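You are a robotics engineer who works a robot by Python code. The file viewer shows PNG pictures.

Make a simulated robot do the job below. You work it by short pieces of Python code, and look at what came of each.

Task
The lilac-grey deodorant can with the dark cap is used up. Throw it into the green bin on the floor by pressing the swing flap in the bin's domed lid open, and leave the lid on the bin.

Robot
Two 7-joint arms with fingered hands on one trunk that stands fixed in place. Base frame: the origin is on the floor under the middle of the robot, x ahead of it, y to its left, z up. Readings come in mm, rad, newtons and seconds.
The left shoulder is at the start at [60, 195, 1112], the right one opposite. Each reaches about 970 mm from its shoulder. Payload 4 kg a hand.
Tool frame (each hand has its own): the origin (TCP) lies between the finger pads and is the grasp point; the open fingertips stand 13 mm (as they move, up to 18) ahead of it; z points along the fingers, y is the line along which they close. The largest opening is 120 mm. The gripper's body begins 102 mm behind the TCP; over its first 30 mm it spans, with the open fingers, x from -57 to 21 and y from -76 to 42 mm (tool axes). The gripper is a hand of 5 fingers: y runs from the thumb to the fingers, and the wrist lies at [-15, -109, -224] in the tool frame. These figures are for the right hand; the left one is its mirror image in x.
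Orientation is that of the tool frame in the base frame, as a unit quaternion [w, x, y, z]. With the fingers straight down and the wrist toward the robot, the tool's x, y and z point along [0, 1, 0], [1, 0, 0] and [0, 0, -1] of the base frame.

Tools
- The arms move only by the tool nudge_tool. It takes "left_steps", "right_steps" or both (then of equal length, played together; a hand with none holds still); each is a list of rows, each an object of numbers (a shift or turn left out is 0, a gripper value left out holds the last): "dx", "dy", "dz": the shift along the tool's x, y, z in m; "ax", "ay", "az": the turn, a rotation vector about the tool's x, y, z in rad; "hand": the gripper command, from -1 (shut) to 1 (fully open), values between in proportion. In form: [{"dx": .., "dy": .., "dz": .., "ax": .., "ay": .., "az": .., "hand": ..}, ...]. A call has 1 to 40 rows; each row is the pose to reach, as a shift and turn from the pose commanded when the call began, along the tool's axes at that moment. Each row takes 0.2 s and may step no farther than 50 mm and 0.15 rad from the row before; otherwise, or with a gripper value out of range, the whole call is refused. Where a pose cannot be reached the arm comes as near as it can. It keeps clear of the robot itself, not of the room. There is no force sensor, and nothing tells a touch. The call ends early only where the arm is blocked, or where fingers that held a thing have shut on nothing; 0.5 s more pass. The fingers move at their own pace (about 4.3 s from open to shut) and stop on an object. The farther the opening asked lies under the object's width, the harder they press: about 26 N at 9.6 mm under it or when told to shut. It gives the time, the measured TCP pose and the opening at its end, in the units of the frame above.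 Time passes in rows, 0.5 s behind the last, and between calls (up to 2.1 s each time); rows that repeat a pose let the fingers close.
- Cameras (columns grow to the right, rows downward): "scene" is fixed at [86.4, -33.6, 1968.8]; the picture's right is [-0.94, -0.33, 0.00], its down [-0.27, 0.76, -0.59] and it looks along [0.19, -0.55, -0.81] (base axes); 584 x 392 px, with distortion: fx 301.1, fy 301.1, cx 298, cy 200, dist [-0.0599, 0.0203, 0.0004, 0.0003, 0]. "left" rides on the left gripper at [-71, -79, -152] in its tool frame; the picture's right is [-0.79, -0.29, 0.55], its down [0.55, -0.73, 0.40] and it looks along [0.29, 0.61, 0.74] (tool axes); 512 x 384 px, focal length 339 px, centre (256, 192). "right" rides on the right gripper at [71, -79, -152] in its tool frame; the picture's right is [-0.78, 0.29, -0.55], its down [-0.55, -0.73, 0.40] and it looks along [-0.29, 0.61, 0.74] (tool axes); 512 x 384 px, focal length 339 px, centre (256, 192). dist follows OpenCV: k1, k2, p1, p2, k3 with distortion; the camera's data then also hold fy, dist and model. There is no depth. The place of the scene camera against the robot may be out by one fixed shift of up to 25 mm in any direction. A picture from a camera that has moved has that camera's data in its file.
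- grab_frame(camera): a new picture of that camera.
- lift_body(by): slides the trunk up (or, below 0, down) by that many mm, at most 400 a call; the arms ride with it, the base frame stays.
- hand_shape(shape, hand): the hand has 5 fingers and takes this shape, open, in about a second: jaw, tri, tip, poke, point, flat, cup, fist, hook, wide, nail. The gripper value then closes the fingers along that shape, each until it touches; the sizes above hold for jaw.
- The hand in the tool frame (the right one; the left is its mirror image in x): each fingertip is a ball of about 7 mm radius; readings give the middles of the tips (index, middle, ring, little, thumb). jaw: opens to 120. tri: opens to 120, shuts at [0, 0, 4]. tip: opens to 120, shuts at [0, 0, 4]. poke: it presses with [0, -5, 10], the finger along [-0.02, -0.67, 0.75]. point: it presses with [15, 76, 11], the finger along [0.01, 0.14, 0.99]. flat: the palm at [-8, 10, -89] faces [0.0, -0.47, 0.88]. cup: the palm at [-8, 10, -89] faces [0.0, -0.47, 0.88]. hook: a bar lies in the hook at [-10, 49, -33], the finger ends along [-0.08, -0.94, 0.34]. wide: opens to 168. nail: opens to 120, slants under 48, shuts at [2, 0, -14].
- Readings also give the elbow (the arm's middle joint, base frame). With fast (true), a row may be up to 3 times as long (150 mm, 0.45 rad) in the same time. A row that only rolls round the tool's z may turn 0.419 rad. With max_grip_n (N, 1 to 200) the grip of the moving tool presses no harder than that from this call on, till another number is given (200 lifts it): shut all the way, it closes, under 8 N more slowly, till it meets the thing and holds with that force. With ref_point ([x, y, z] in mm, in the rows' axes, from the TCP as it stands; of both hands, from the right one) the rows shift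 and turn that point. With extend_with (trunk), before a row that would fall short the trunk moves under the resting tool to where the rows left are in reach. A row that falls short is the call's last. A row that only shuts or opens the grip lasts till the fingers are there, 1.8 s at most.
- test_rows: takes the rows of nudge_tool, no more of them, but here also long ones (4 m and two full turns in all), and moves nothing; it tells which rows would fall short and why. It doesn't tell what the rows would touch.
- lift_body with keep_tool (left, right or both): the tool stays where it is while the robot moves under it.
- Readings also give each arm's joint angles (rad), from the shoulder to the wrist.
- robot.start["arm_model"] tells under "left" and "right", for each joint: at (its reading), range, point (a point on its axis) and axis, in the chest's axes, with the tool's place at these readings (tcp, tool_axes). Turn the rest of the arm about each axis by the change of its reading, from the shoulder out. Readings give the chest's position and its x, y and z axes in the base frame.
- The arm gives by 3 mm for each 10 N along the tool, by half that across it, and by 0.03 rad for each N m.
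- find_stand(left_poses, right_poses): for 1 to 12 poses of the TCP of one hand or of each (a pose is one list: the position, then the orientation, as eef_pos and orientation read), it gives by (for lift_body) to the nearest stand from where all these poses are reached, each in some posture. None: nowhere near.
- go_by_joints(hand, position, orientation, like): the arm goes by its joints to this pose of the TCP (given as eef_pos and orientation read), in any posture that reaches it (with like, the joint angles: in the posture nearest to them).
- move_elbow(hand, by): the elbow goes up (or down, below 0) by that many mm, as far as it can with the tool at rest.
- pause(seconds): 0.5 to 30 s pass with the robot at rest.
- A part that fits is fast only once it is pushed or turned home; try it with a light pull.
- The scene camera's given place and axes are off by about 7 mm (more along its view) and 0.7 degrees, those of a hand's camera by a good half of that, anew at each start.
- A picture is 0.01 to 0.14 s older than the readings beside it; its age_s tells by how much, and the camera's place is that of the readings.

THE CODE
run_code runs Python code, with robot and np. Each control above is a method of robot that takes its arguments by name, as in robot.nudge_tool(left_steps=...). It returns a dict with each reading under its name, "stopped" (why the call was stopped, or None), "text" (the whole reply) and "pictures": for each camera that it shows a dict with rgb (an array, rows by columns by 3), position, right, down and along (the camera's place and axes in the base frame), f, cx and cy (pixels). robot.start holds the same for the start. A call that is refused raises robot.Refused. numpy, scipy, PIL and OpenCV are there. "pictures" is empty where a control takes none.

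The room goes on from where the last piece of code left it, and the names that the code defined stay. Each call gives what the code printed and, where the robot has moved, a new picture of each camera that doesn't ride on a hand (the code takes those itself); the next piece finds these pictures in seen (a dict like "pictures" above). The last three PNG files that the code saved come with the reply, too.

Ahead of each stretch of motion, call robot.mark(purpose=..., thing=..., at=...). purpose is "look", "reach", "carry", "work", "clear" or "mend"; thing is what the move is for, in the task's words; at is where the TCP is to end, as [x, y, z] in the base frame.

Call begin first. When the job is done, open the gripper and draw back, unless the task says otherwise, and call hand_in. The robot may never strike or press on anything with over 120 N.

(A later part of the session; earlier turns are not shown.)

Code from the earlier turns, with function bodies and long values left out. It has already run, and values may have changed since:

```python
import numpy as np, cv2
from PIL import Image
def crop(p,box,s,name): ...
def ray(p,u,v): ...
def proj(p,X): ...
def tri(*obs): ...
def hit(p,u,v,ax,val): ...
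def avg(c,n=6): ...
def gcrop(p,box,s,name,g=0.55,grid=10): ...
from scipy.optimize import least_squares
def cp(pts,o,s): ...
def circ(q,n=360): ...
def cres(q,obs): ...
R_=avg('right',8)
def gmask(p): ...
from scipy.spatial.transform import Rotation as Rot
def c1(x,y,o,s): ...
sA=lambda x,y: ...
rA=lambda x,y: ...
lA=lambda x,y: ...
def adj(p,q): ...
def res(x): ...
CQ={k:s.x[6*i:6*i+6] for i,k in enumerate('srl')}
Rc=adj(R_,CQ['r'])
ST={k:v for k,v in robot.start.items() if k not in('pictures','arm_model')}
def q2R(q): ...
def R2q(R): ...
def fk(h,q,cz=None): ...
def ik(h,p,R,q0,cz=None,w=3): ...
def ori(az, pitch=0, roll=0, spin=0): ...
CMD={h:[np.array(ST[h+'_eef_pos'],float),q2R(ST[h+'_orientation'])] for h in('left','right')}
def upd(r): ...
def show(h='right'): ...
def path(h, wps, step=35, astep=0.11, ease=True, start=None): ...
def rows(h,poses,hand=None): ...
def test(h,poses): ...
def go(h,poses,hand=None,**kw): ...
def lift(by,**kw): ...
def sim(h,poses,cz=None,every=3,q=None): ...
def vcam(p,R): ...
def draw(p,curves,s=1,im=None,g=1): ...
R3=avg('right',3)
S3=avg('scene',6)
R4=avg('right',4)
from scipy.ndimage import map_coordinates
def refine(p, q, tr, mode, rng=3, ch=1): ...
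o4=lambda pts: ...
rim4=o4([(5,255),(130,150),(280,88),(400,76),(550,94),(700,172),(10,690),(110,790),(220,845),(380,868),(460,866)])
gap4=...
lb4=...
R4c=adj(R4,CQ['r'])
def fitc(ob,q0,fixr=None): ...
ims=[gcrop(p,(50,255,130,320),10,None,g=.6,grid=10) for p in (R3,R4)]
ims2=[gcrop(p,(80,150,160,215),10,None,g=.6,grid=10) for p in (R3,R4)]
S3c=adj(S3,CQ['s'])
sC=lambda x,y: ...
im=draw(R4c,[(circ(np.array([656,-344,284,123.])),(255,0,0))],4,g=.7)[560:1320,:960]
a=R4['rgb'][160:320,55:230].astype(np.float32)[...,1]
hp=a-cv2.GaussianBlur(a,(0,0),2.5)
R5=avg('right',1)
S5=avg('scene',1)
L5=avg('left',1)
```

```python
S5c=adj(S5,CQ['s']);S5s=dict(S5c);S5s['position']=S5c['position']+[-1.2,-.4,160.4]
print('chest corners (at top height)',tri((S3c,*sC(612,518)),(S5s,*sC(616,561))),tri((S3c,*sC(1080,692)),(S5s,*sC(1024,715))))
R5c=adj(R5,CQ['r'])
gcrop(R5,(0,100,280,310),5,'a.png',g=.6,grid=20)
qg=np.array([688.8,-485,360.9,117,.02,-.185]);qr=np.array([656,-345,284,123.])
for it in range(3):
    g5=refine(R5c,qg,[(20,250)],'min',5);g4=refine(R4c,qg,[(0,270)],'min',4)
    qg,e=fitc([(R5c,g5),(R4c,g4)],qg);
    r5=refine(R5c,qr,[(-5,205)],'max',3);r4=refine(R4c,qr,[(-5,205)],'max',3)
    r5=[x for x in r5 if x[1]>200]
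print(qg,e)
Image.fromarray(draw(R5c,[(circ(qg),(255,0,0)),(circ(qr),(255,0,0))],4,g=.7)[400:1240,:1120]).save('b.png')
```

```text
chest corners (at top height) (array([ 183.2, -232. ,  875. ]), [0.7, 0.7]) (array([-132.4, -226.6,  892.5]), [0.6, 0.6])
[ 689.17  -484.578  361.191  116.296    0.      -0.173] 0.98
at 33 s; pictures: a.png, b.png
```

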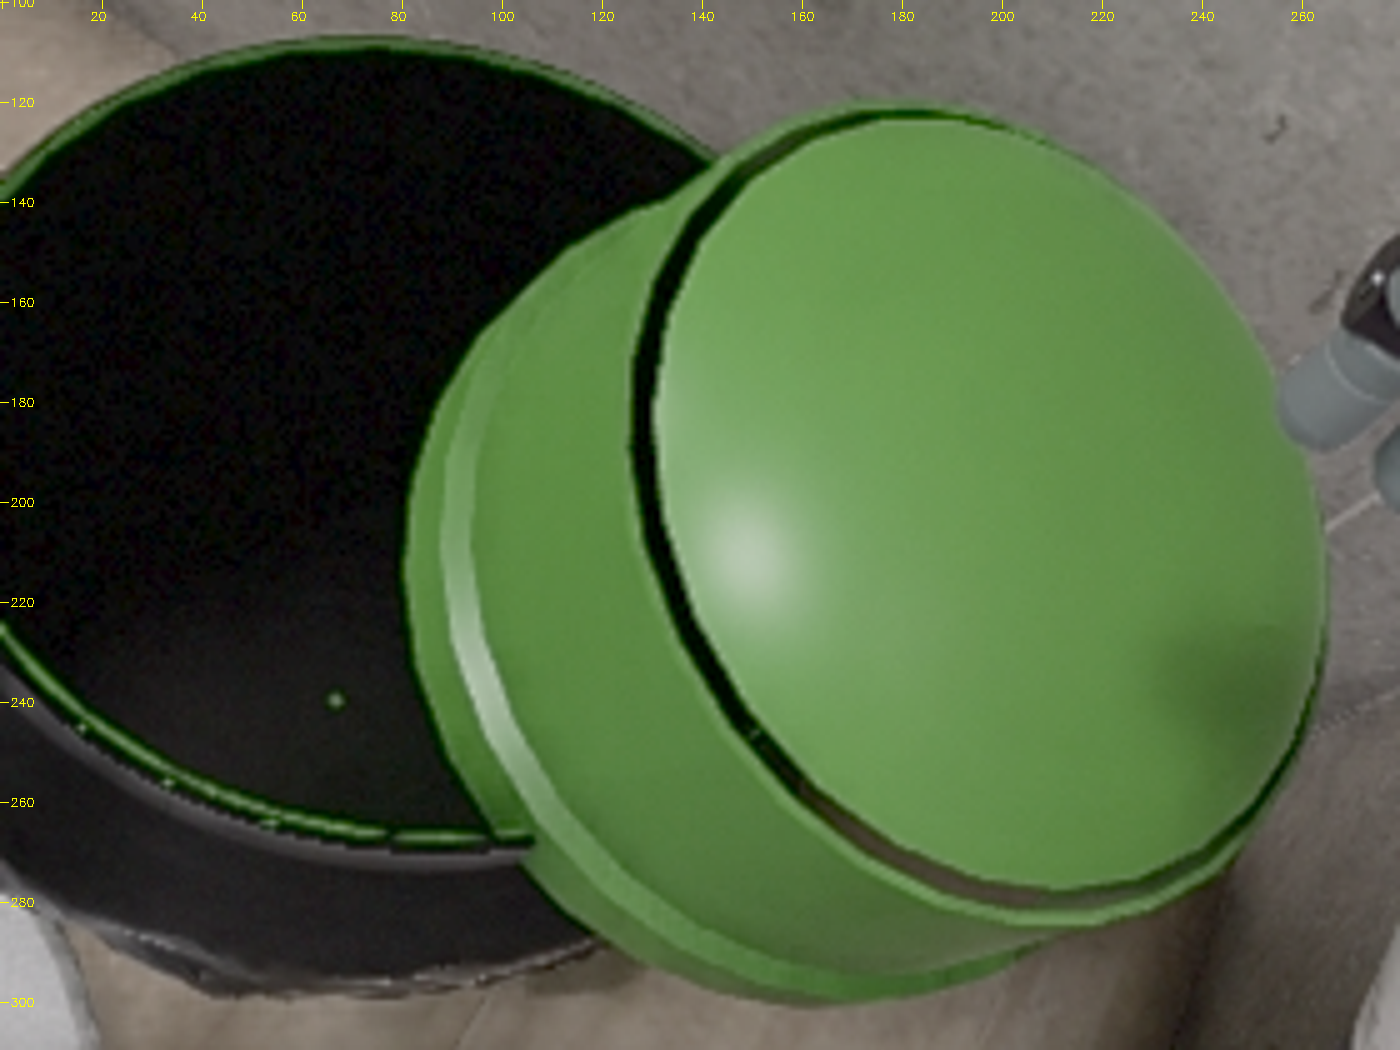

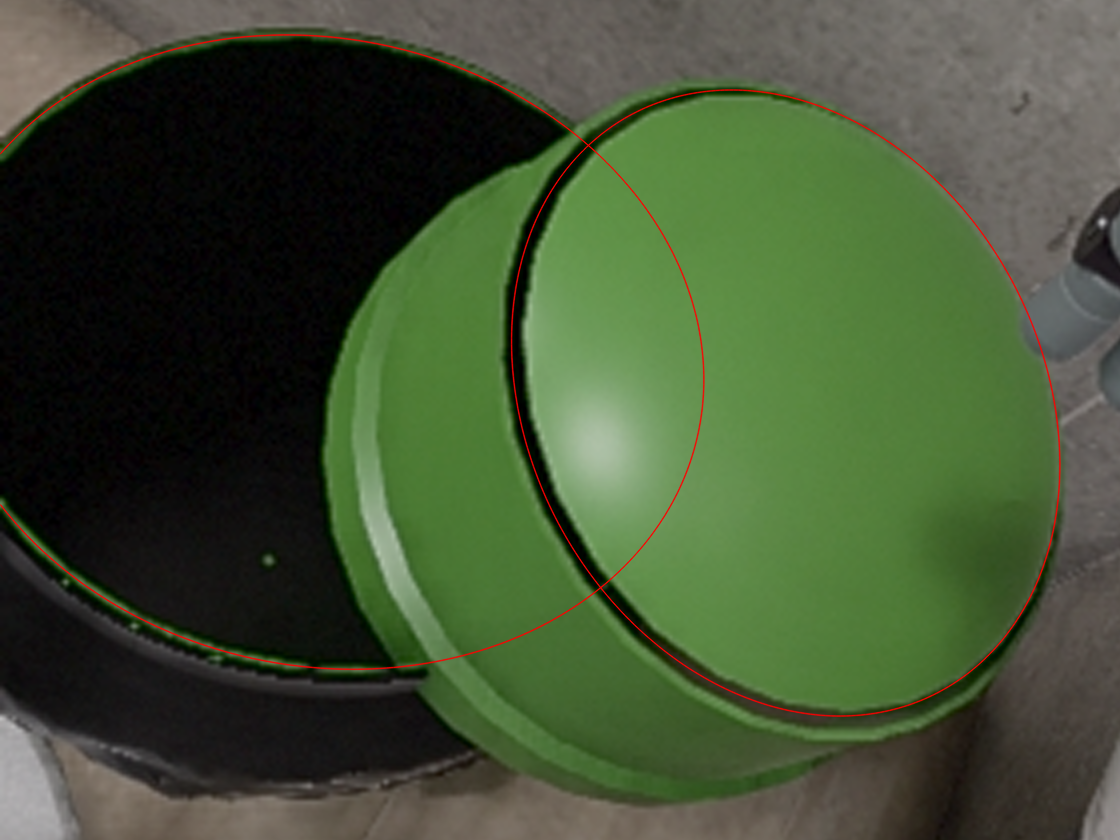

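```python
def lidframe(q):
    N=np.array([q[4],q[5],1.]);N/=np.linalg.norm(N);a=np.cross([0,0,1.],N)
    return np.array(q[:3]),Rot.from_rotvec(a/max(np.linalg.norm(a),1e-9)*np.arccos(N[2])).as_matrix()
for it in range(2):
    g5=refine(R5c,qg,[(30,255)],'min',3);qg,e=fitc([(R5c,g5)],qg,116.3)
print(qg,e)
cL,RL=lidframe(qg)
def lidpt(az,r,h): return cL+RL@np.array([r*np.cos(np.radians(az)),r*np.sin(np.radians(az)),h])
Rg=RL@ori(-42,-3)
pp=path('right',[(lidpt(132,123,95),Rg),(lidpt(132,121,50),Rg)],step=32)
pp+=path('right',[(lidpt(132,121,18),Rg)],step=9,ease=False,start=pp[-1])
sim('right',pp);test('right',pp)
print(Rg)
Image.fromarray(draw(vcam(*pp[-1]),[(circ(qg),(0,255,0)),(circ(qr),(255,0,0))])).save('a.png')
```

```text
[ 688.982 -485.615  362.28   116.3      0.012   -0.174] 0.72
0 tcp [ 502. -463.  607.] err 0.0 elbow [ 289. -374. 1154.] wrist [ 395. -476.  831.] q [ 0.32  0.69 -0.52  1.78  1.66  0.42 -2.19]
3 tcp [ 563. -440.  568.] err 0.0 elbow [ 330. -356. 1114.] wrist [ 464. -440.  797.] q [ 0.27  0.85 -0.45  1.61  1.69  0.22 -1.85]
6 tcp [ 602. -420.  507.] err 0.1 elbow [ 387. -285. 1047.] wrist [ 515. -410.  740.] q [ 0.08  1.14 -0.62  1.41  1.45  0.16 -1.05]
9 tcp [ 609. -407.  439.] err 0.0 elbow [ 408. -244.  972.] wrist [ 529. -394.  674.] q [ 0.03  1.39 -0.73  1.25  1.4   0.18 -0.65]
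12 tcp [ 609. -403.  412.] err 0.0 elbow [ 408. -247.  949.] wrist [ 529. -390.  648.] q [ 0.06  1.45 -0.71  1.19  1.41  0.16 -0.66]
14 tcp [ 608. -400.  396.] err 0.0 elbow [ 408. -247.  935.] wrist [ 529. -387.  632.] q [ 0.08  1.49 -0.71  1.15  1.42  0.15 -0.65]
every row is in reach
right fingertips at the last pose, as now bent (base frame): [[662.0, -439.0, 380.0], [650.0, -451.0, 378.0], [640.0, -465.0, 380.0], [632.0, -481.0, 396.0], [559.0, -357.0, 405.0]]
[[ 0.67   0.741 -0.05 ]
 [ 0.733 -0.649  0.206]
 [ 0.12  -0.175 -0.977]]
at 36 s; pictures: scene, a.png
```

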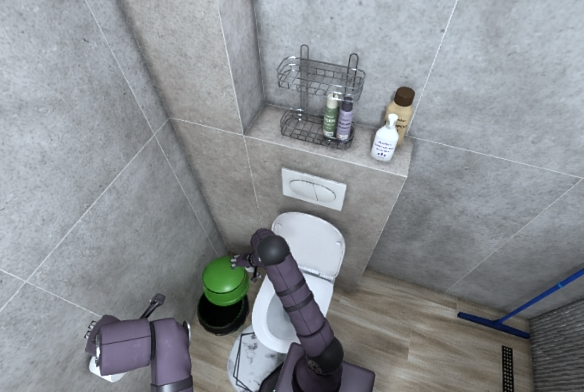

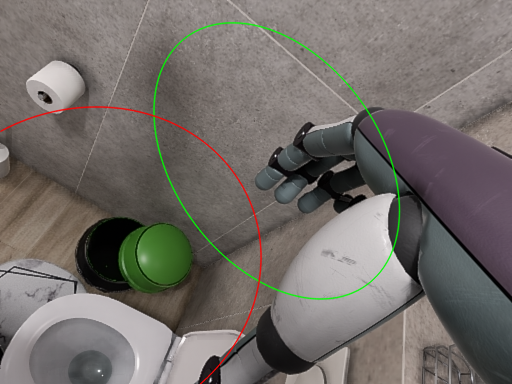

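```python
robot.mark(purpose='reach',thing="the bin's domed lid",at=[float(x) for x in lidpt(132,124,-25)])
pp=path('right',[(lidpt(132,123,95),Rg),(lidpt(132,121,50),Rg)],step=28)
pp+=path('right',[(lidpt(132,121,16),Rg)],step=9,ease=False,start=pp[-1])
go('right',pp,hand=-.25)
R6=avg('right',1);R6c=adj(R6,CQ['r']);print(ST['right_fingertips'])
Image.fromarray(draw(R6c,[(circ(qg),(255,0,0)),(circ(qr),(255,0,0))],2,g=.7)).save('a.png')
```

```text
t 40.4 stopped None pos [609.1, -399.8, 394.1] cmd [ 608.3 -399.8  394.4] rot err [0.09 0.16 0.17] open 44.5 elbow [412.4, -250.6, 934.4] q [0.093, 1.485, -0.688, 1.148, 1.388, 0.136, -0.646] chest [-1.7, -3.4, 952.5]
[[6.5, 28.5, 4.6], [-11.1, 29.6, 4.0], [-27.7, 30.3, 0.0], [-41.8, 33.5, -15.3], [-0.3, -29.8, 4.9]]
at 41 s; pictures: scene, a.png
```

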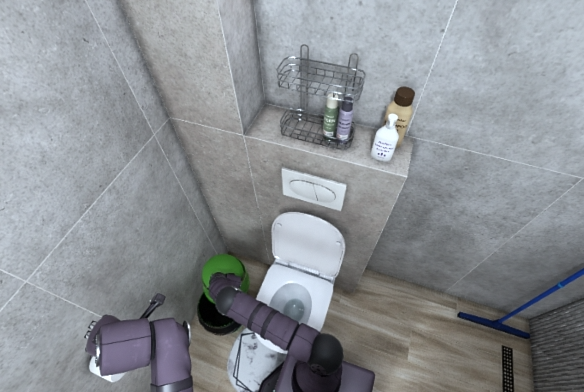

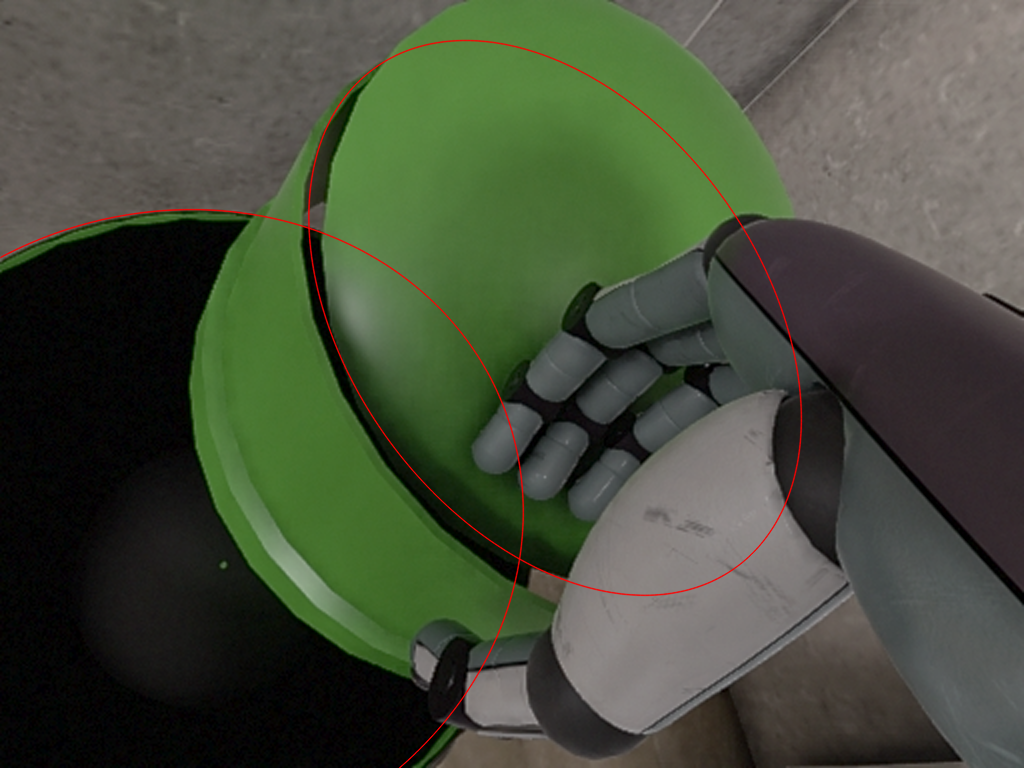

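```python
gcrop(R6,(80,0,400,345),4,'a.png',g=.7,grid=20)
ims=[gcrop(p,(185,240,265,345),7,None,g=.7,grid=0) for p in (S5,seen['scene'])]
Image.fromarray(np.hstack(ims)).save('b.png')
print('dot',hit(R6c,111.3,282.3,2,5),hit(R5c,*c1(336,700,(0,100),5),2,5))
```

```text
dot [ 652.  -347.4    5. ] [ 655.1 -346.7    5. ]
at 41 s; pictures: a.png, b.png
```

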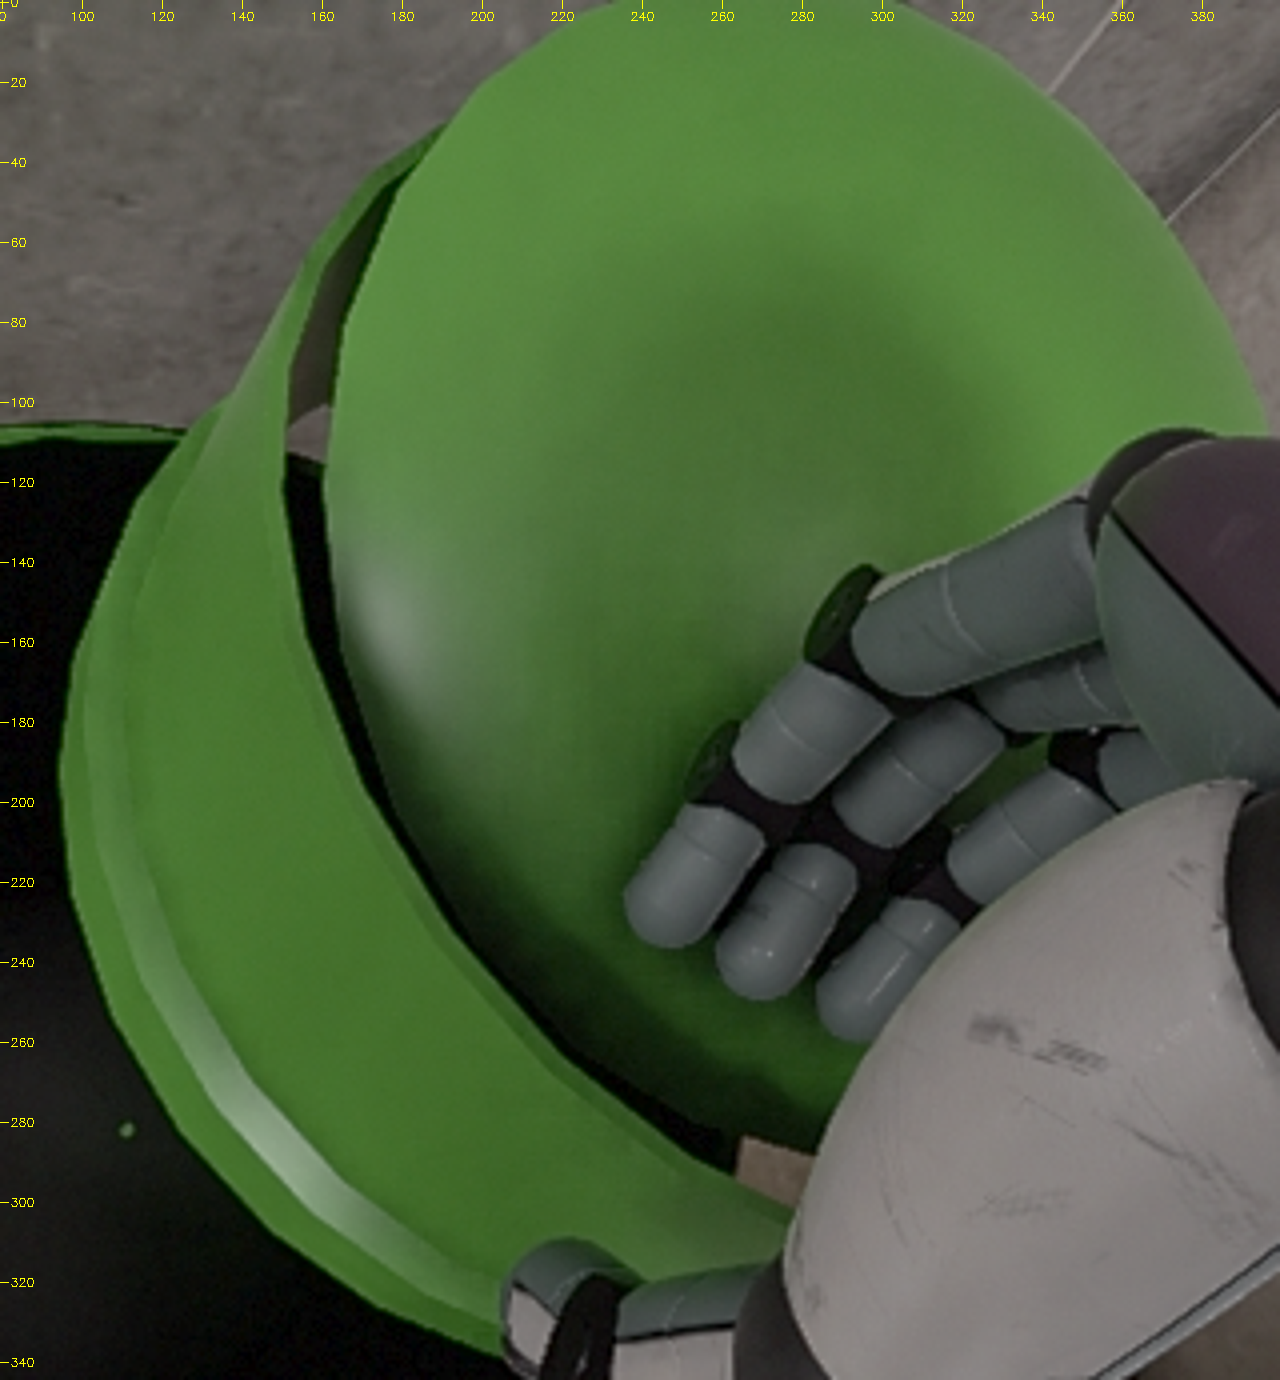

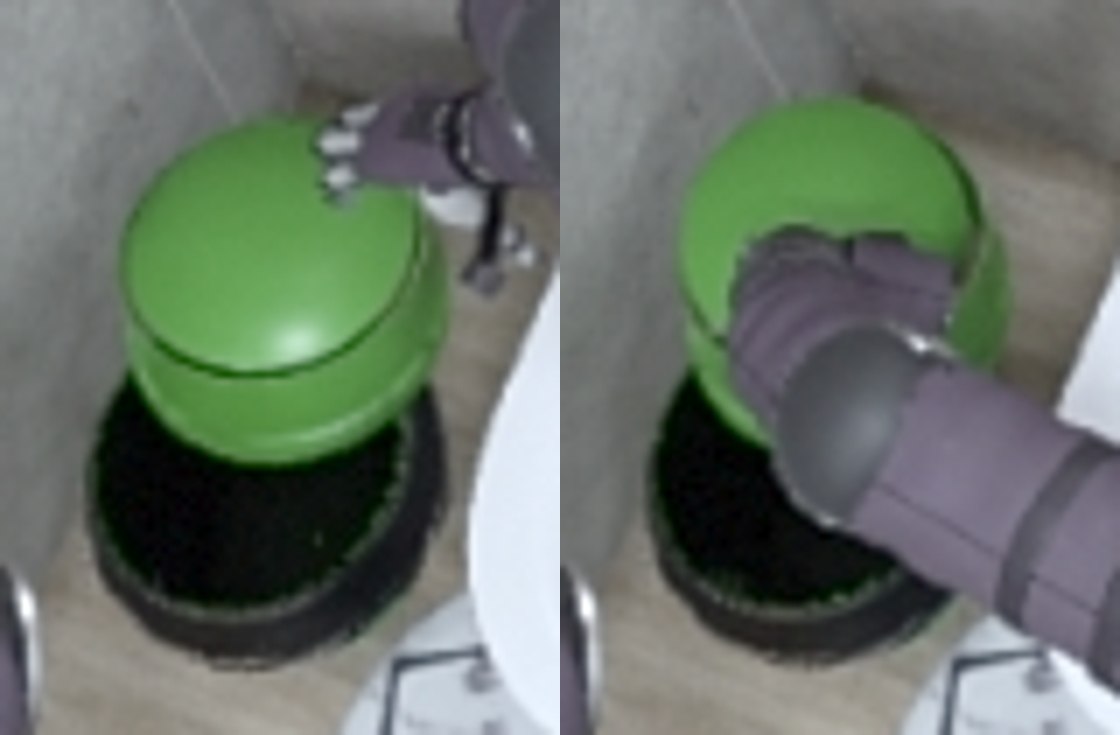

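```python
o6=lambda pts:cp(pts,(80,0),4)
fe=o6([(600,5),(480,88),(400,195),(345,325),(324,485),(342,650),(745,1137),(810,1156),(1000,55),(1090,135),(1170,230),(1230,335),(1265,420)])
wi=o6([(400,165),(360,210),(320,280),(292,370),(284,485),(308,635),(365,790),(455,940),(570,1062),(700,1158),(785,1208)])
Ss=adj(seen['scene'],CQ['s']);fs=cp([(120,250),(135,185),(190,122),(270,97),(345,118),(390,165)],(185,240),7)
qf,e=fitc([(R6c,fe)],[687,-485,362,113,-.1,0.],114);print('flap',qf,e)
qf,e=fitc([(R6c,fe),(Ss,fs)],[687,-485,362,113,-.1,0.],114);print('flap',qf,e)
qw,e=fitc([(R6c,wi)],qg,118.5);print('wall',qw,e)
d=qf[4:]-qw[4:];print(np.degrees(np.arctan2(d[1],d[0])),np.degrees(np.linalg.norm(d)))
d=qf[4:]-qg[4:];print(np.degrees(np.arctan2(d[1],d[0])),np.degrees(np.linalg.norm(d)))
Rt=q2R(ST['right_orientation']);tp=np.array(ST['right_eef_pos'])+np.array(ST['right_fingertips'])@Rt.T
print(proj(R6c,tp),proj(R6,tp),o6([(670,902),(760,955),(858,1000)]))
```

```text
flap [ 689.536 -489.215  366.849  114.      -0.265   -0.046] 0.39
flap [ 689.631 -489.248  366.778  114.003   -0.265   -0.045] 0.53
wall [ 679.848 -484.44   377.697  118.5      0.038   -0.092] 0.32
171.19692971952497 17.56758722284142
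155.11846292059144 17.493306703701112
[[249.873 219.994]
 [273.769 233.368]
 [298.62  244.239]
 [333.633 244.33 ]
 [225.3   319.995]] [[250.997 220.809]
 [274.917 234.235]
 [299.811 245.168]
 [334.933 245.336]
 [226.269 321.103]] [(247.125, 225.125), (269.625, 238.375), (294.125, 249.625)]
at 41 s; pictures: none, as the robot has not moved
```

```python
CQ['r']=CQ['r']+np.array([2.,-2.7,0,0,0,0])
Rg2=RL@ori(-42,5);pg=lidpt(132,125,-23)
pp=path('right',[(pg,Rg2)],step=12);n=len(pp)
go('right',pp+[pp[-1]]*2,hand=[None]*n+[-1,-1]);print(ST['right_fingertips'])
R7=adj(avg('right',1),CQ['r'])
robot.mark(purpose='mend',thing="the bin's domed lid",at=[float(x) for x in pg+[0,0,12]])
go('right',path('right',[(pg+[0,0,12],Rg2)],step=4,ease=False))
R8=adj(avg('right',1),CQ['r'])
Image.fromarray(draw(R7,[(circ(qg),(255,0,0)),(circ(qr),(255,0,0))],2,g=.7)).save('a.png')
Image.fromarray(draw(R8,[(circ(qg),(255,0,0)),(circ(qr),(255,0,0))],2,g=.7)).save('b.png')
```

```text
t 48.3 stopped None pos [605.3, -389.8, 355.1] cmd [ 605.2 -390.2  356.5] rot err [ 0.02 -0.07 -0.07] open 0.0 elbow [372.9, -353.5, 911.2] q [0.492, 1.419, 0.03, 1.203, 0.808, -0.426, -0.714] chest [-1.8, -3.6, 952.9]
[[11.2, 7.0, 4.9], [-9.5, 1.9, 2.6], [-27.5, 4.4, -0.5], [-42.9, 7.1, -16.4], [3.9, -10.8, 4.3]]
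t 49.9 stopped None pos [605.0, -390.3, 366.2] cmd [ 605.2 -390.2  368.5] rot err [-0.03  0.02  0.19] open 0.0 elbow [372.2, -356.4, 920.6] q [0.485, 1.388, 0.03, 1.241, 0.81, -0.431, -0.71] chest [-1.6, -3.7, 952.9]
at 51 s; pictures: scene, a.png, b.png
```

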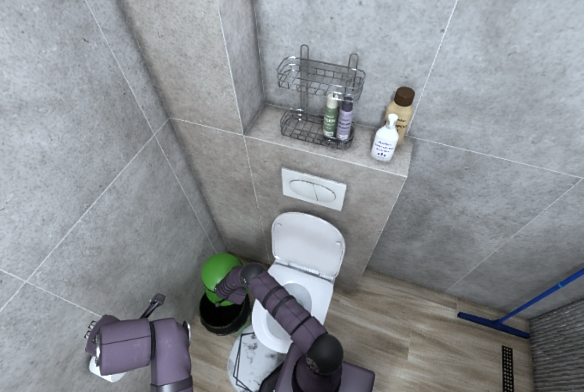

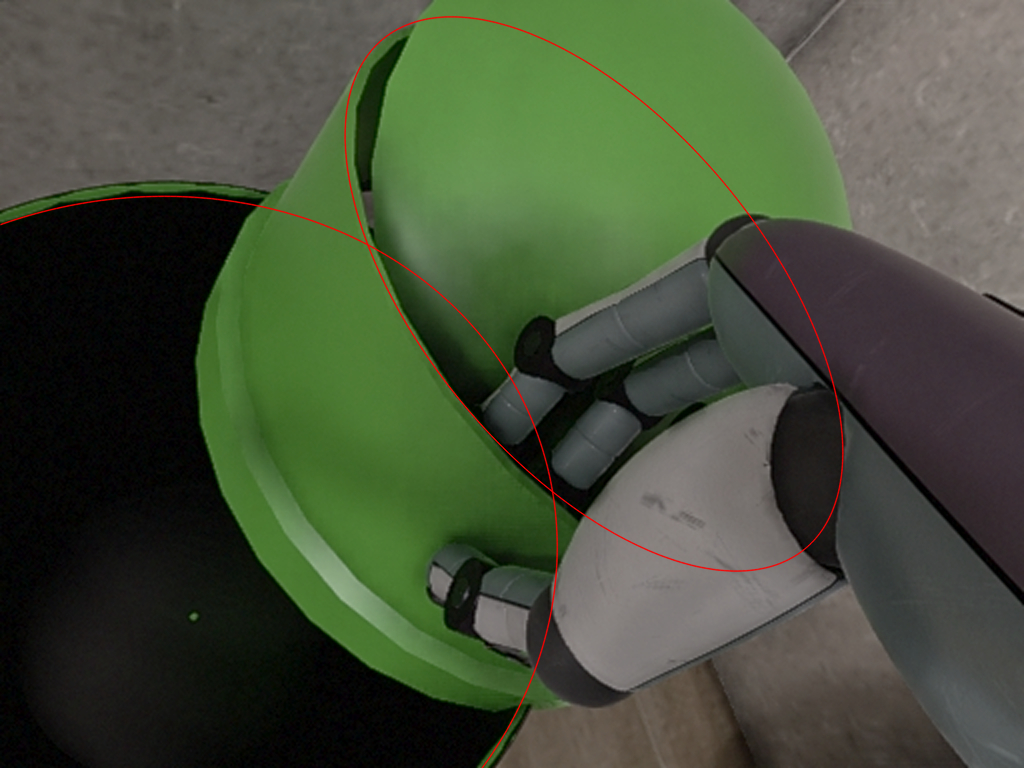

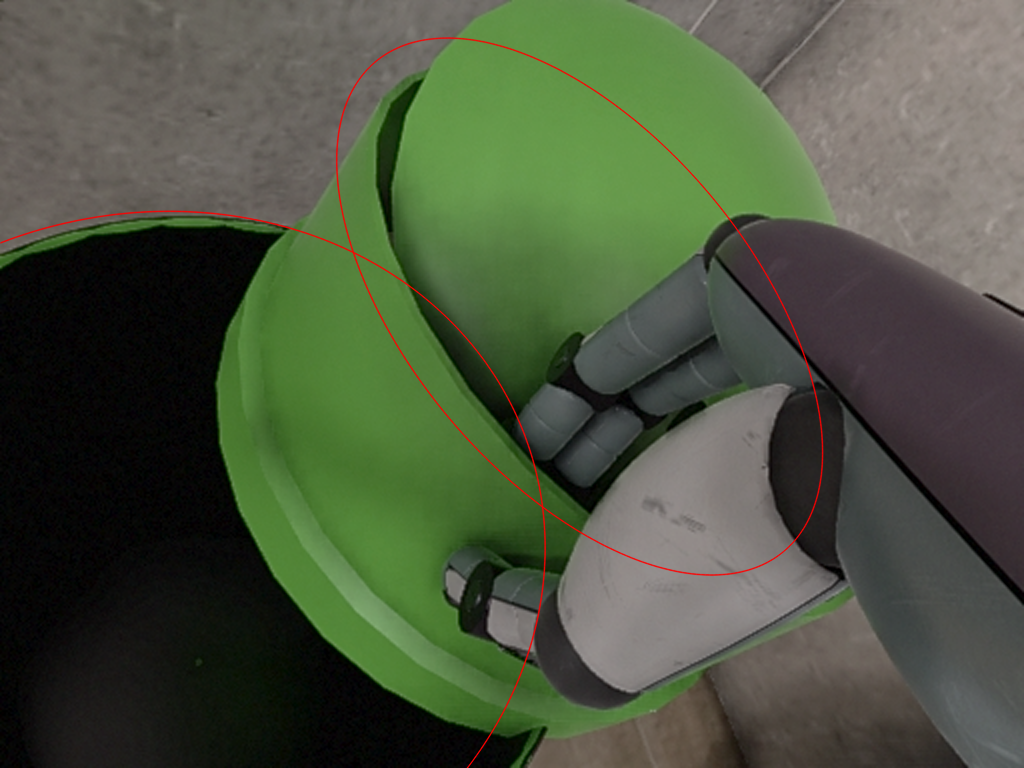

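```python
S8=seen['scene']
def recal(p): return adj(p,CQ['r'])
R6c=recal(R6);R5c=recal(R5)
h2=lambda pts:cp(pts,(0,0),2)
def off(q,r,h):
    N=np.array([q[3],q[4],1.]);N/=np.linalg.norm(N);return np.r_[np.array(q[:3])+h*N,r,q[3],q[4]]
o5=lambda pts:cp(pts,(0,100),5)
D={'5':(R5c,o5([(628,450),(650,310),(725,180),(880,106),(680,650),(800,805),(900,878),(1050,908),(1200,865),(1290,745)]),o5([(570,247),(480,330),(420,440),(402,570),(425,690),(480,810),(600,935),(700,983),(820,1003),(950,985)]),o5([(10,178),(150,80),(370,43),(550,70),(690,145),(10,640),(110,748),(240,815),(420,838)]),o5([(336,700)])),
'6':(R6c,wi,o6([(140,500),(100,580),(72,660),(60,770),(72,895),(115,1020),(180,1130),(272,1230),(375,1305),(490,1350)]),h2([(10,265),(100,226),(200,215),(435,757)]),h2([(222.5,565)])),
'7':(R7,h2([(405,40),(370,72),(357,115),(357,175),(376,255),(420,340),(480,425),(560,503)]),h2([(238,240),(205,305),(195,360),(200,420),(217,485),(252,555),(305,615),(365,665),(440,698),(510,709)]),h2([(10,214),(90,192),(170,187),(250,195),(490,762),(522,720)]),h2([(193.5,617)])),
'8':(R8,h2([(415,82),(388,107),(378,150),(380,205),(398,270),(440,350),(500,425),(575,500)]),h2([(255,280),(225,335),(216,385),(222,450),(240,510),(275,577),(325,640),(385,688),(455,720),(520,735)]),h2([(10,258),(90,230),(180,222),(270,228),(520,760),(537,735)]),h2([(198.5,662)]))}
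def lres(q,d,sh): return np.r_[cres(off(q,sh[0],0),[(d[0],d[1])]),cres(off(q,sh[1],sh[2]),[(d[0],d[2])])]
def bres(q,d,sh): return np.r_[cres(off(q,sh[0],0),[(d[0],d[3])]),proj(d[0],off(q,0,sh[1])[:3])[0]-d[4][0]]
ks=list(D)
s=least_squares(lambda x:np.r_[np.concatenate([lres(x[3+5*i:8+5*i],D[k],x[:3]) for i,k in enumerate(ks)]),(x[0]-118.3)*10],np.r_[118.5,134,-95,np.tile([689,-486,362,0,-.17],4)],x_scale='jac',loss='soft_l1')
LSH=s.x[:3];LQ=s.x[3:].reshape(-1,5);print(LSH,LQ,np.std(s.fun))
BSH=[123,-279];BQ=[]
for i,k in enumerate(ks):
    s=least_squares(bres,[656,-345,284,0,0],args=(D[k],BSH),x_scale='jac');BQ.append(s.x)
    cb,Rb=lidframe(off(s.x,0,0));cl,Rl=lidframe(off(LQ[i],0,LSH[2]))
    print(k,s.x,np.std(s.fun).round(2),'base',off(s.x,0,-284)[:3],'lid in bin',Rb.T@(cl-cb),Rb.T@Rl[:,2])
ims=[gcrop(p,(225,334,305,384),9,None,g=.6,grid=0) for p in (R7,R8)]
Image.fromarray(np.hstack(ims)).save('a.png')
ims=[gcrop(p,(185,240,265,345),7,None,g=.7,grid=0) for p in (S5,S8)]
Image.fromarray(np.hstack(ims)).save('b.png')
```

```text
[ 118.3    135.048 -111.993] [[ 689.772 -484.93   364.682   -0.012   -0.178]
 [ 683.73  -486.541  371.144    0.015   -0.139]
 [ 683.361 -489.288  364.798    0.023   -0.154]
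 [ 677.376 -496.217  367.734    0.095   -0.172]] 0.46636325559916264
5 [ 655.866 -346.12   290.904   -0.002    0.003] 0.63 base [ 656.454 -346.85     6.906] lid in bin [  35.102 -119.046  -36.845] [-0.009 -0.178  0.984]
6 [ 653.457 -351.431  288.49    -0.002   -0.009] 0.41 base [ 653.911 -348.986    4.5  ] lid in bin [  28.589 -119.981  -27.281] [ 0.016 -0.129  0.992]
7 [ 656.84  -347.467  288.338    0.       0.005] 0.6 base [ 656.816 -348.864    4.341] lid in bin [  23.938 -124.562  -34.802] [ 0.023 -0.157  0.987]
8 [ 652.026 -354.268  293.685    0.086   -0.029] 0.45 base [ 627.619 -346.17    10.852] lid in bin [  17.774 -123.982  -30.903] [ 0.008 -0.141  0.99 ]
at 51 s; pictures: a.png, b.png
```

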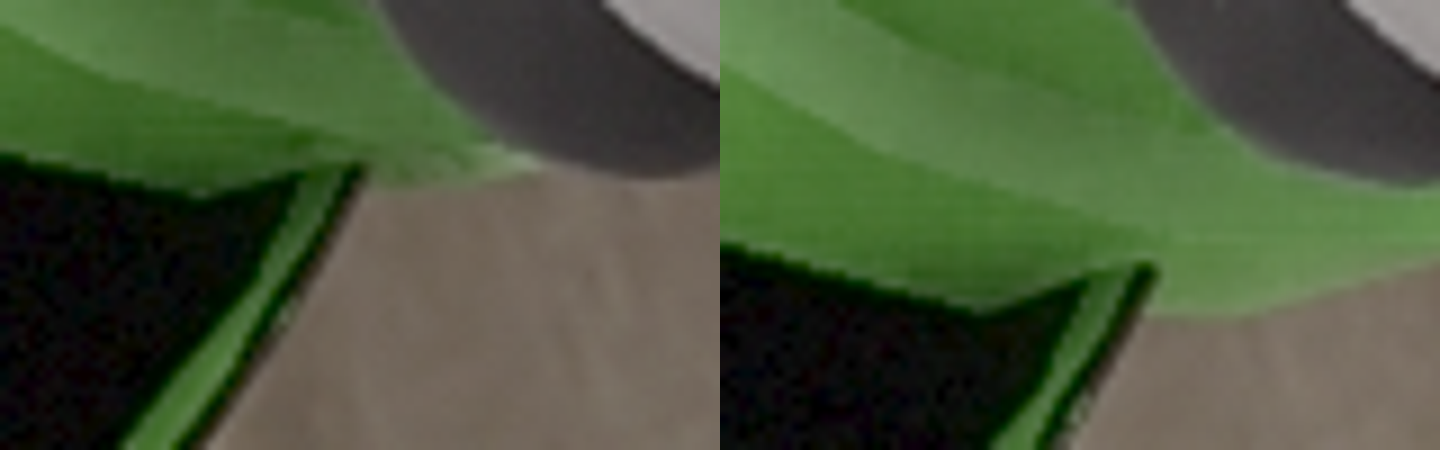

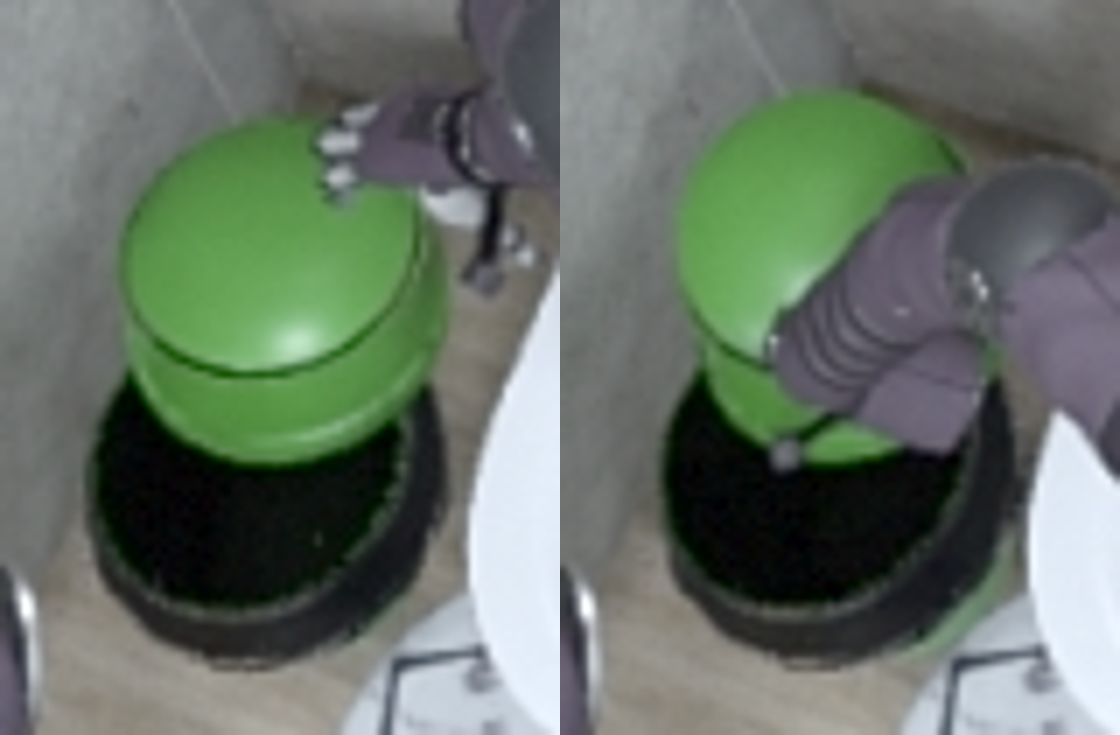

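```python
def go2(pl,pr,hl=None,hr=None,**kw):
    n=max(len(pl),len(pr));pl=pl+[pl[-1]]*(n-len(pl));pr=pr+[pr[-1]]*(n-len(pr))
    r=robot.nudge_tool(left_steps=rows('left',pl,hl),right_steps=rows('right',pr,hr),**kw);upd(r)
    for h,ps in(('left',pl),('right',pr)):
        CMD[h]=[np.array(ST[h+'_eef_pos'],float),q2R(ST[h+'_orientation'])] if r['stopped'] else [np.array(ps[-1][0]),ps[-1][1]]
        show(h)
    if r['stopped']: print(r['text'])
pl=path('left',[((500,-60,800),ori(-30,3)),((535,-130,520),ori(-60,5))],step=44)
q=sim('left',pl)
sim('left',path('left',[((570,-222,320),ori(-65,5)),((576,-235,255),ori(-65,5))],start=(np.array([535,-130,440.]),ori(-60,5))),cz=873,q=q)
print(fk('right',ST['right_joint angles'])[0].round())
```

```text
0 tcp [ 486.  -38. 1210.] err 0.0 elbow [ 149.  228. 1293.] wrist [ 377.  -21. 1433.] q [-0.6   0.25  0.44  1.44 -0.83  1.42  0.99]
3 tcp [ 488.  -41. 1095.] err 0.0 elbow [ 126.  257. 1293.] wrist [ 379.   -8. 1317.] q [-0.51  0.15  0.4   1.85 -0.83  1.03  1.02]
6 tcp [492. -47. 970.] err 0.0 elbow [ 141.  258. 1290.] wrist [ 386.    3. 1190.] q [-0.45  0.18  0.32  2.17 -1.06  0.63  1.16]
9 tcp [498. -56. 845.] err 0.1 elbow [ 207.  250. 1268.] wrist [ 398.   11. 1064.] q [-0.29  0.36  0.23  2.35 -1.89  0.36  1.71]
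12 tcp [506. -71. 723.] err 0.0 elbow [ 320.  279. 1173.] wrist [420.  16. 939.] q [ 0.08  0.74  0.4   2.26 -2.61  0.44  1.97]
15 tcp [ 522. -103.  602.] err 0.0 elbow [ 388.  289. 1032.] wrist [455.   4. 816.] q [ 0.24  1.16  0.45  2.02 -2.85  0.43  1.74]
18 tcp [ 535. -130.  520.] err 0.0 elbow [400. 280. 933.] wrist [484. -12. 733.] q [ 0.31  1.44  0.49  1.78 -2.85  0.34  1.44]
0 tcp [ 538. -139.  433.] err 0.0 elbow [402. 270. 846.] wrist [488. -21. 646.] q [ 0.29  1.47  0.48  1.74 -2.85  0.33  1.43]
3 tcp [ 560. -198.  371.] err 0.0 elbow [402. 200. 791.] wrist [516. -77. 584.] q [ 0.15  1.68  0.46  1.41 -2.8   0.21  1.38]
6 tcp [ 574. -230.  288.] err 0.0 elbow [372. 136. 718.] wrist [ 533. -108.  502.] q [ 0.05  1.95  0.43  0.98 -2.76  0.03  1.3 ]
8 tcp [ 576. -235.  255.] err 3.0 elbow [354. 110. 696.] wrist [ 537. -113.  471.] q [ 0.    2.05  0.44  0.85 -2.4   0.01  0.96]
[[  57. -142.  796.]
 [  57. -199.  952.]
 [ 149. -251.  954.]
 [ 370. -362.  921.]
 [ 450. -370.  832.]
 [ 500. -355.  589.]
 [ 534. -377.  532.]
 [ 602. -392.  364.]]
at 51 s; pictures: none, as the robot has not moved
```

```python
for z in (400,430):
    print(z,'hand',[hit(R5c,*uv,2,z)[:2] for uv in h2([(0,634),(100,654),(200,690),(360,765)])])
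    print('  R0',[hit(recal(R_),*rA(*xy),2,z)[:2] for xy in [(5,1035),(60,935),(150,830),(280,745),(420,717),(600,760),(820,875)]])
    print('  scene',[hit(S5c,*sC(*xy),2,z)[:2] for xy in [(450,290),(418,380),(411,450),(430,525),(490,590),(540,613),(582,618),(785,420),(815,270)]])
S8c=adj(S8,CQ['s'])
gcrop(S8,(240,260,390,392),7,'a.png',g=.8,grid=20);
```

```text
400 hand [array([ 451.3, -366.4]), array([ 459.5, -404.1]), array([ 462.7, -449.9]), array([ 461.7, -537.4])]
  R0 [array([ 211.3, -222. ]), array([ 260.5, -214.8]), array([ 321.9, -220.5]), array([ 388.5, -251.6]), array([ 435.7, -309.9]), array([ 460. , -418.5]), array([ 457.5, -583.7])]
  scene [array([ 462.9, -474.2]), array([ 456.6, -376.3]), array([ 435.1, -310.2]), array([ 388.8, -251.5]), array([ 311.4, -216.7]), array([ 259.1, -213.7]), array([ 220.2, -222.8]), array([  90.9, -461.8]), array([ 104.4, -622.2])]
430 hand [array([ 448.4, -368.7]), array([ 455.9, -403.3]), array([ 458.9, -445.4]), array([ 458. , -525.7])]
  R0 [array([ 210.4, -222.8]), array([ 258.3, -215.8]), array([ 318.2, -221.4]), array([ 383.1, -251.7]), array([ 429.1, -308.5]), array([ 452.8, -414.4]), array([ 450.3, -575.4])]
  scene [array([ 455.8, -465.8]), array([ 449.6, -369.8]), array([ 428.5, -305. ]), array([ 383.1, -247.4]), array([ 307.2, -213.2]), array([ 255.9, -210.3]), array([ 217.7, -219.2]), array([  90.9, -453.6]), array([ 104.2, -611. ])]
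at 51 s; pictures: a.png
```

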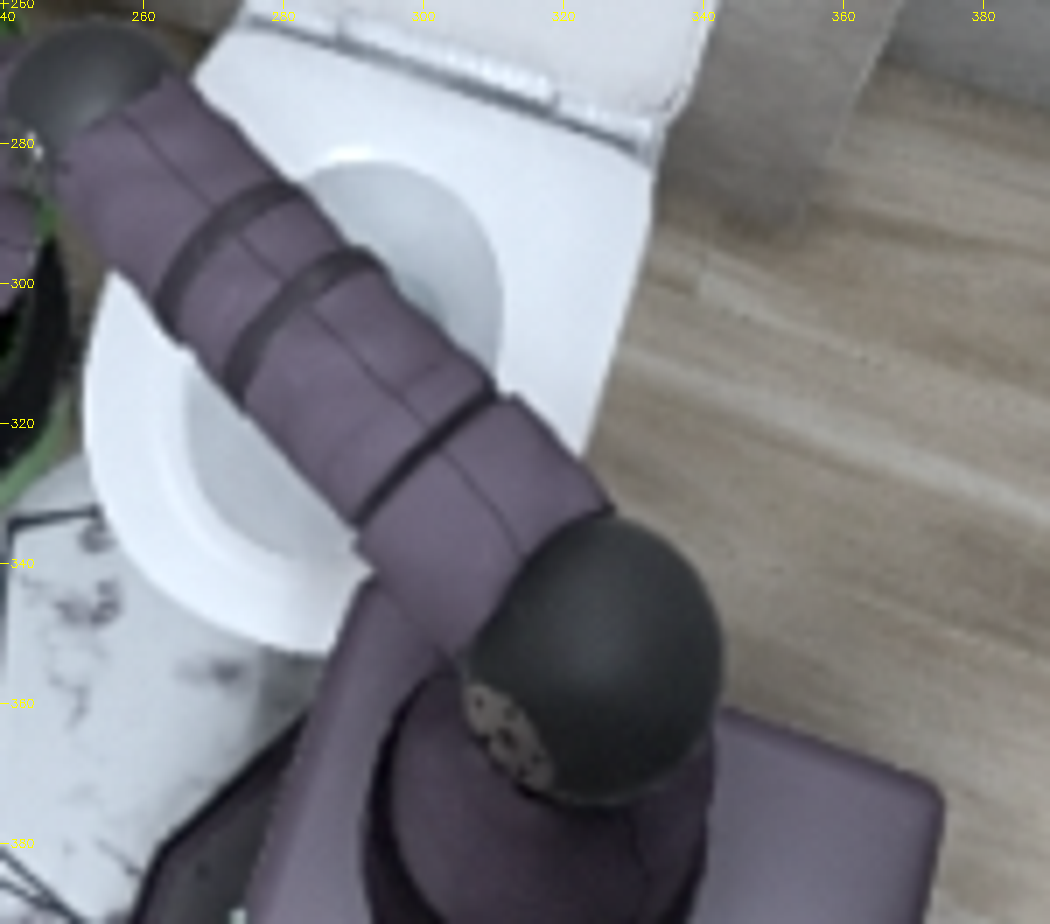

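```python
robot.mark(purpose='mend',thing="the green bin",at=[576,-235,255])
pl=path('left',[((500,-60,800),ori(-30,4)),((540,-140,510),ori(-62,8))],step=44)
pg2=pg+[-29,9,-1]
pr=path('right',[(pg2,Rg2)],step=6)
go2(pl,pr,hl=-.1)
lift(-100,keep_tool='right');show('left')
R9=recal(avg('right',1));L9=adj(avg('left',1),CQ['l'])
qr=np.array([628,-346,288,123.])
Image.fromarray(draw(R9,[(circ(qr),(255,0,0))],2,g=.7)).save('a.png')
Image.fromarray(draw(L9,[(circ(qr),(255,0,0))],2,g=.7)).save('b.png')
```

```text
t 55.9 stopped None pos [540.4, -142.2, 509.6] cmd [ 540. -140.  510.] rot err [0.08 0.02 0.19] open 55.7 elbow [381.4, 308.3, 859.1] q [0.466, 1.627, 0.674, 1.765, -2.681, 0.429, 1.011] chest [-2.1, -2.9, 952.8]
t 55.9 stopped None pos [577.1, -382.1, 357.4] cmd [ 576.2 -381.2  355.5] rot err [-0.05 -0.47 -0.09] open 0.9 elbow [367.8, -372.5, 917.3] q [0.536, 1.382, 0.086, 1.347, 0.656, -0.531, -0.604] chest [-2.1, -2.9, 952.8]
t 58.2 stopped None pos [577.3, -380.9, 357.7] cmd [ 577.3 -380.9  357.7] rot err [0. 0. 0.] open 0.6 elbow [356.6, -377.6, 913.0] q [0.476, 1.117, 0.075, 1.593, 0.77, -0.531, -0.648] chest [-0.9, -2.7, 853.1]
t 58.2 stopped None pos [540.2, -143.1, 410.7] cmd [ 540.2 -143.1  410.7] rot err [0. 0. 0.] open 55.7 elbow [381.6, 307.2, 755.1] q [0.464, 1.625, 0.667, 1.765, -2.7, 0.422, 1.031] chest [-0.9, -2.7, 853.1]
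at 58 s; pictures: scene, a.png, b.png
```

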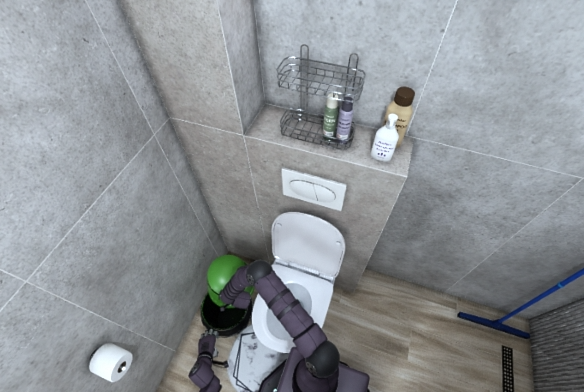

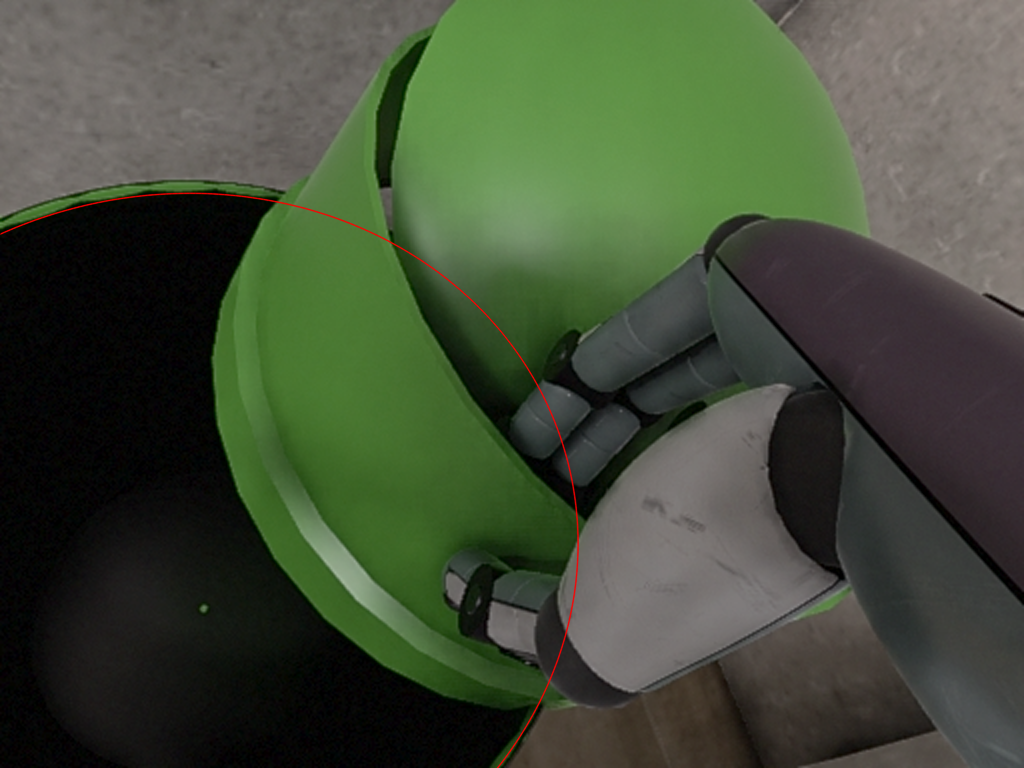

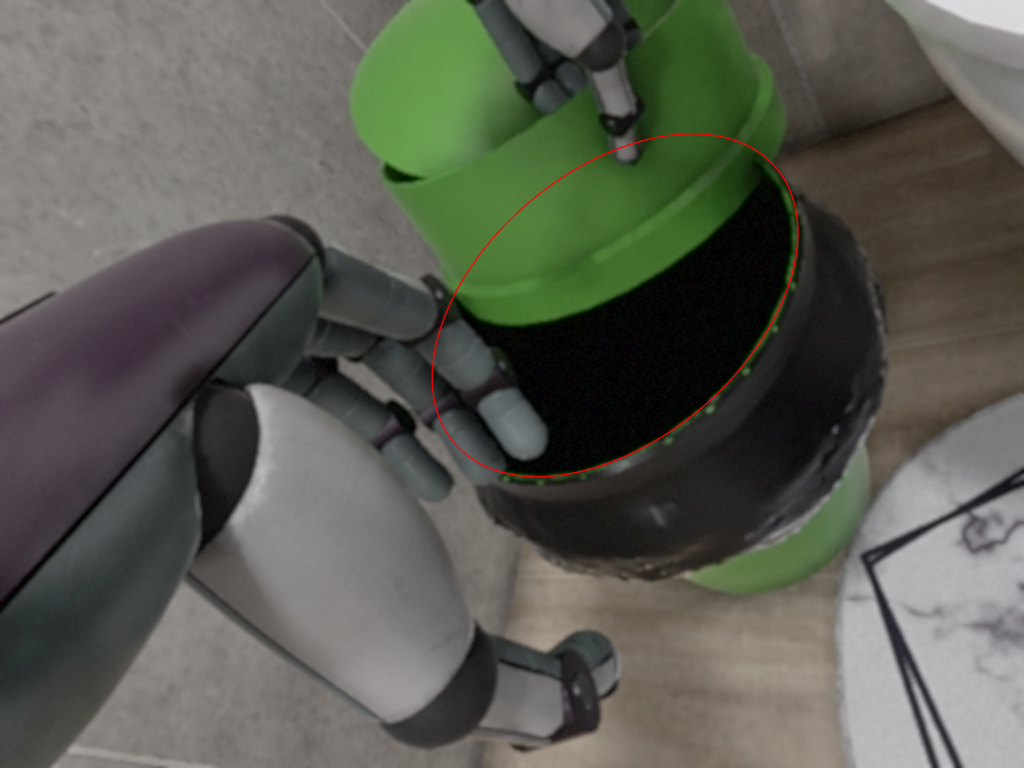

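```python
Rl=ori(-69,7);plg=np.array([577,-236,262.])
pl=path('left',[((574,-228,330),Rl),(plg,Rl)],step=20)
n=len(pl)
go('left',pl+[pl[-1]]*2,hand=[None]*n+[-1,-1]);print(ST['left_fingertips']);show('right')
def both(extra=[],g=.7):
    Rn=recal(avg('right',1));Ln=adj(avg('left',1),CQ['l'])
    Image.fromarray(draw(Rn,[(circ(qr),(255,0,0))]+extra,2,g=g)).save('a.png')
    Image.fromarray(draw(Ln,[(circ(qr),(255,0,0))]+extra,2,g=g)).save('b.png')
    return Rn,Ln
R10,L10=both()
```

```text
t 63.9 stopped None pos [577.0, -234.6, 263.5] cmd [ 577. -236.  262.] rot err [ 0.1   0.14 -0.12] open 6.0 elbow [369.0, 135.3, 689.5] q [0.052, 1.983, 0.497, 0.984, -2.302, 0.028, 0.752] chest [-1.6, -1.8, 851.6]
[[-7.4, 4.3, 4.6], [10.8, 5.8, 3.4], [27.6, 4.7, 0.5], [42.0, 9.9, -14.6], [0.4, -21.0, 3.7]]
t 63.9 stopped None pos [578.3, -381.4, 358.0] cmd [ 577.3 -380.9  357.7] rot err [0.1  0.04 0.16] open 0.3 elbow [358.6, -376.8, 915.5] q [0.473, 1.114, 0.073, 1.593, 0.778, -0.527, -0.651] chest [-1.6, -1.8, 851.6]
at 64 s; pictures: scene, a.png, b.png
```

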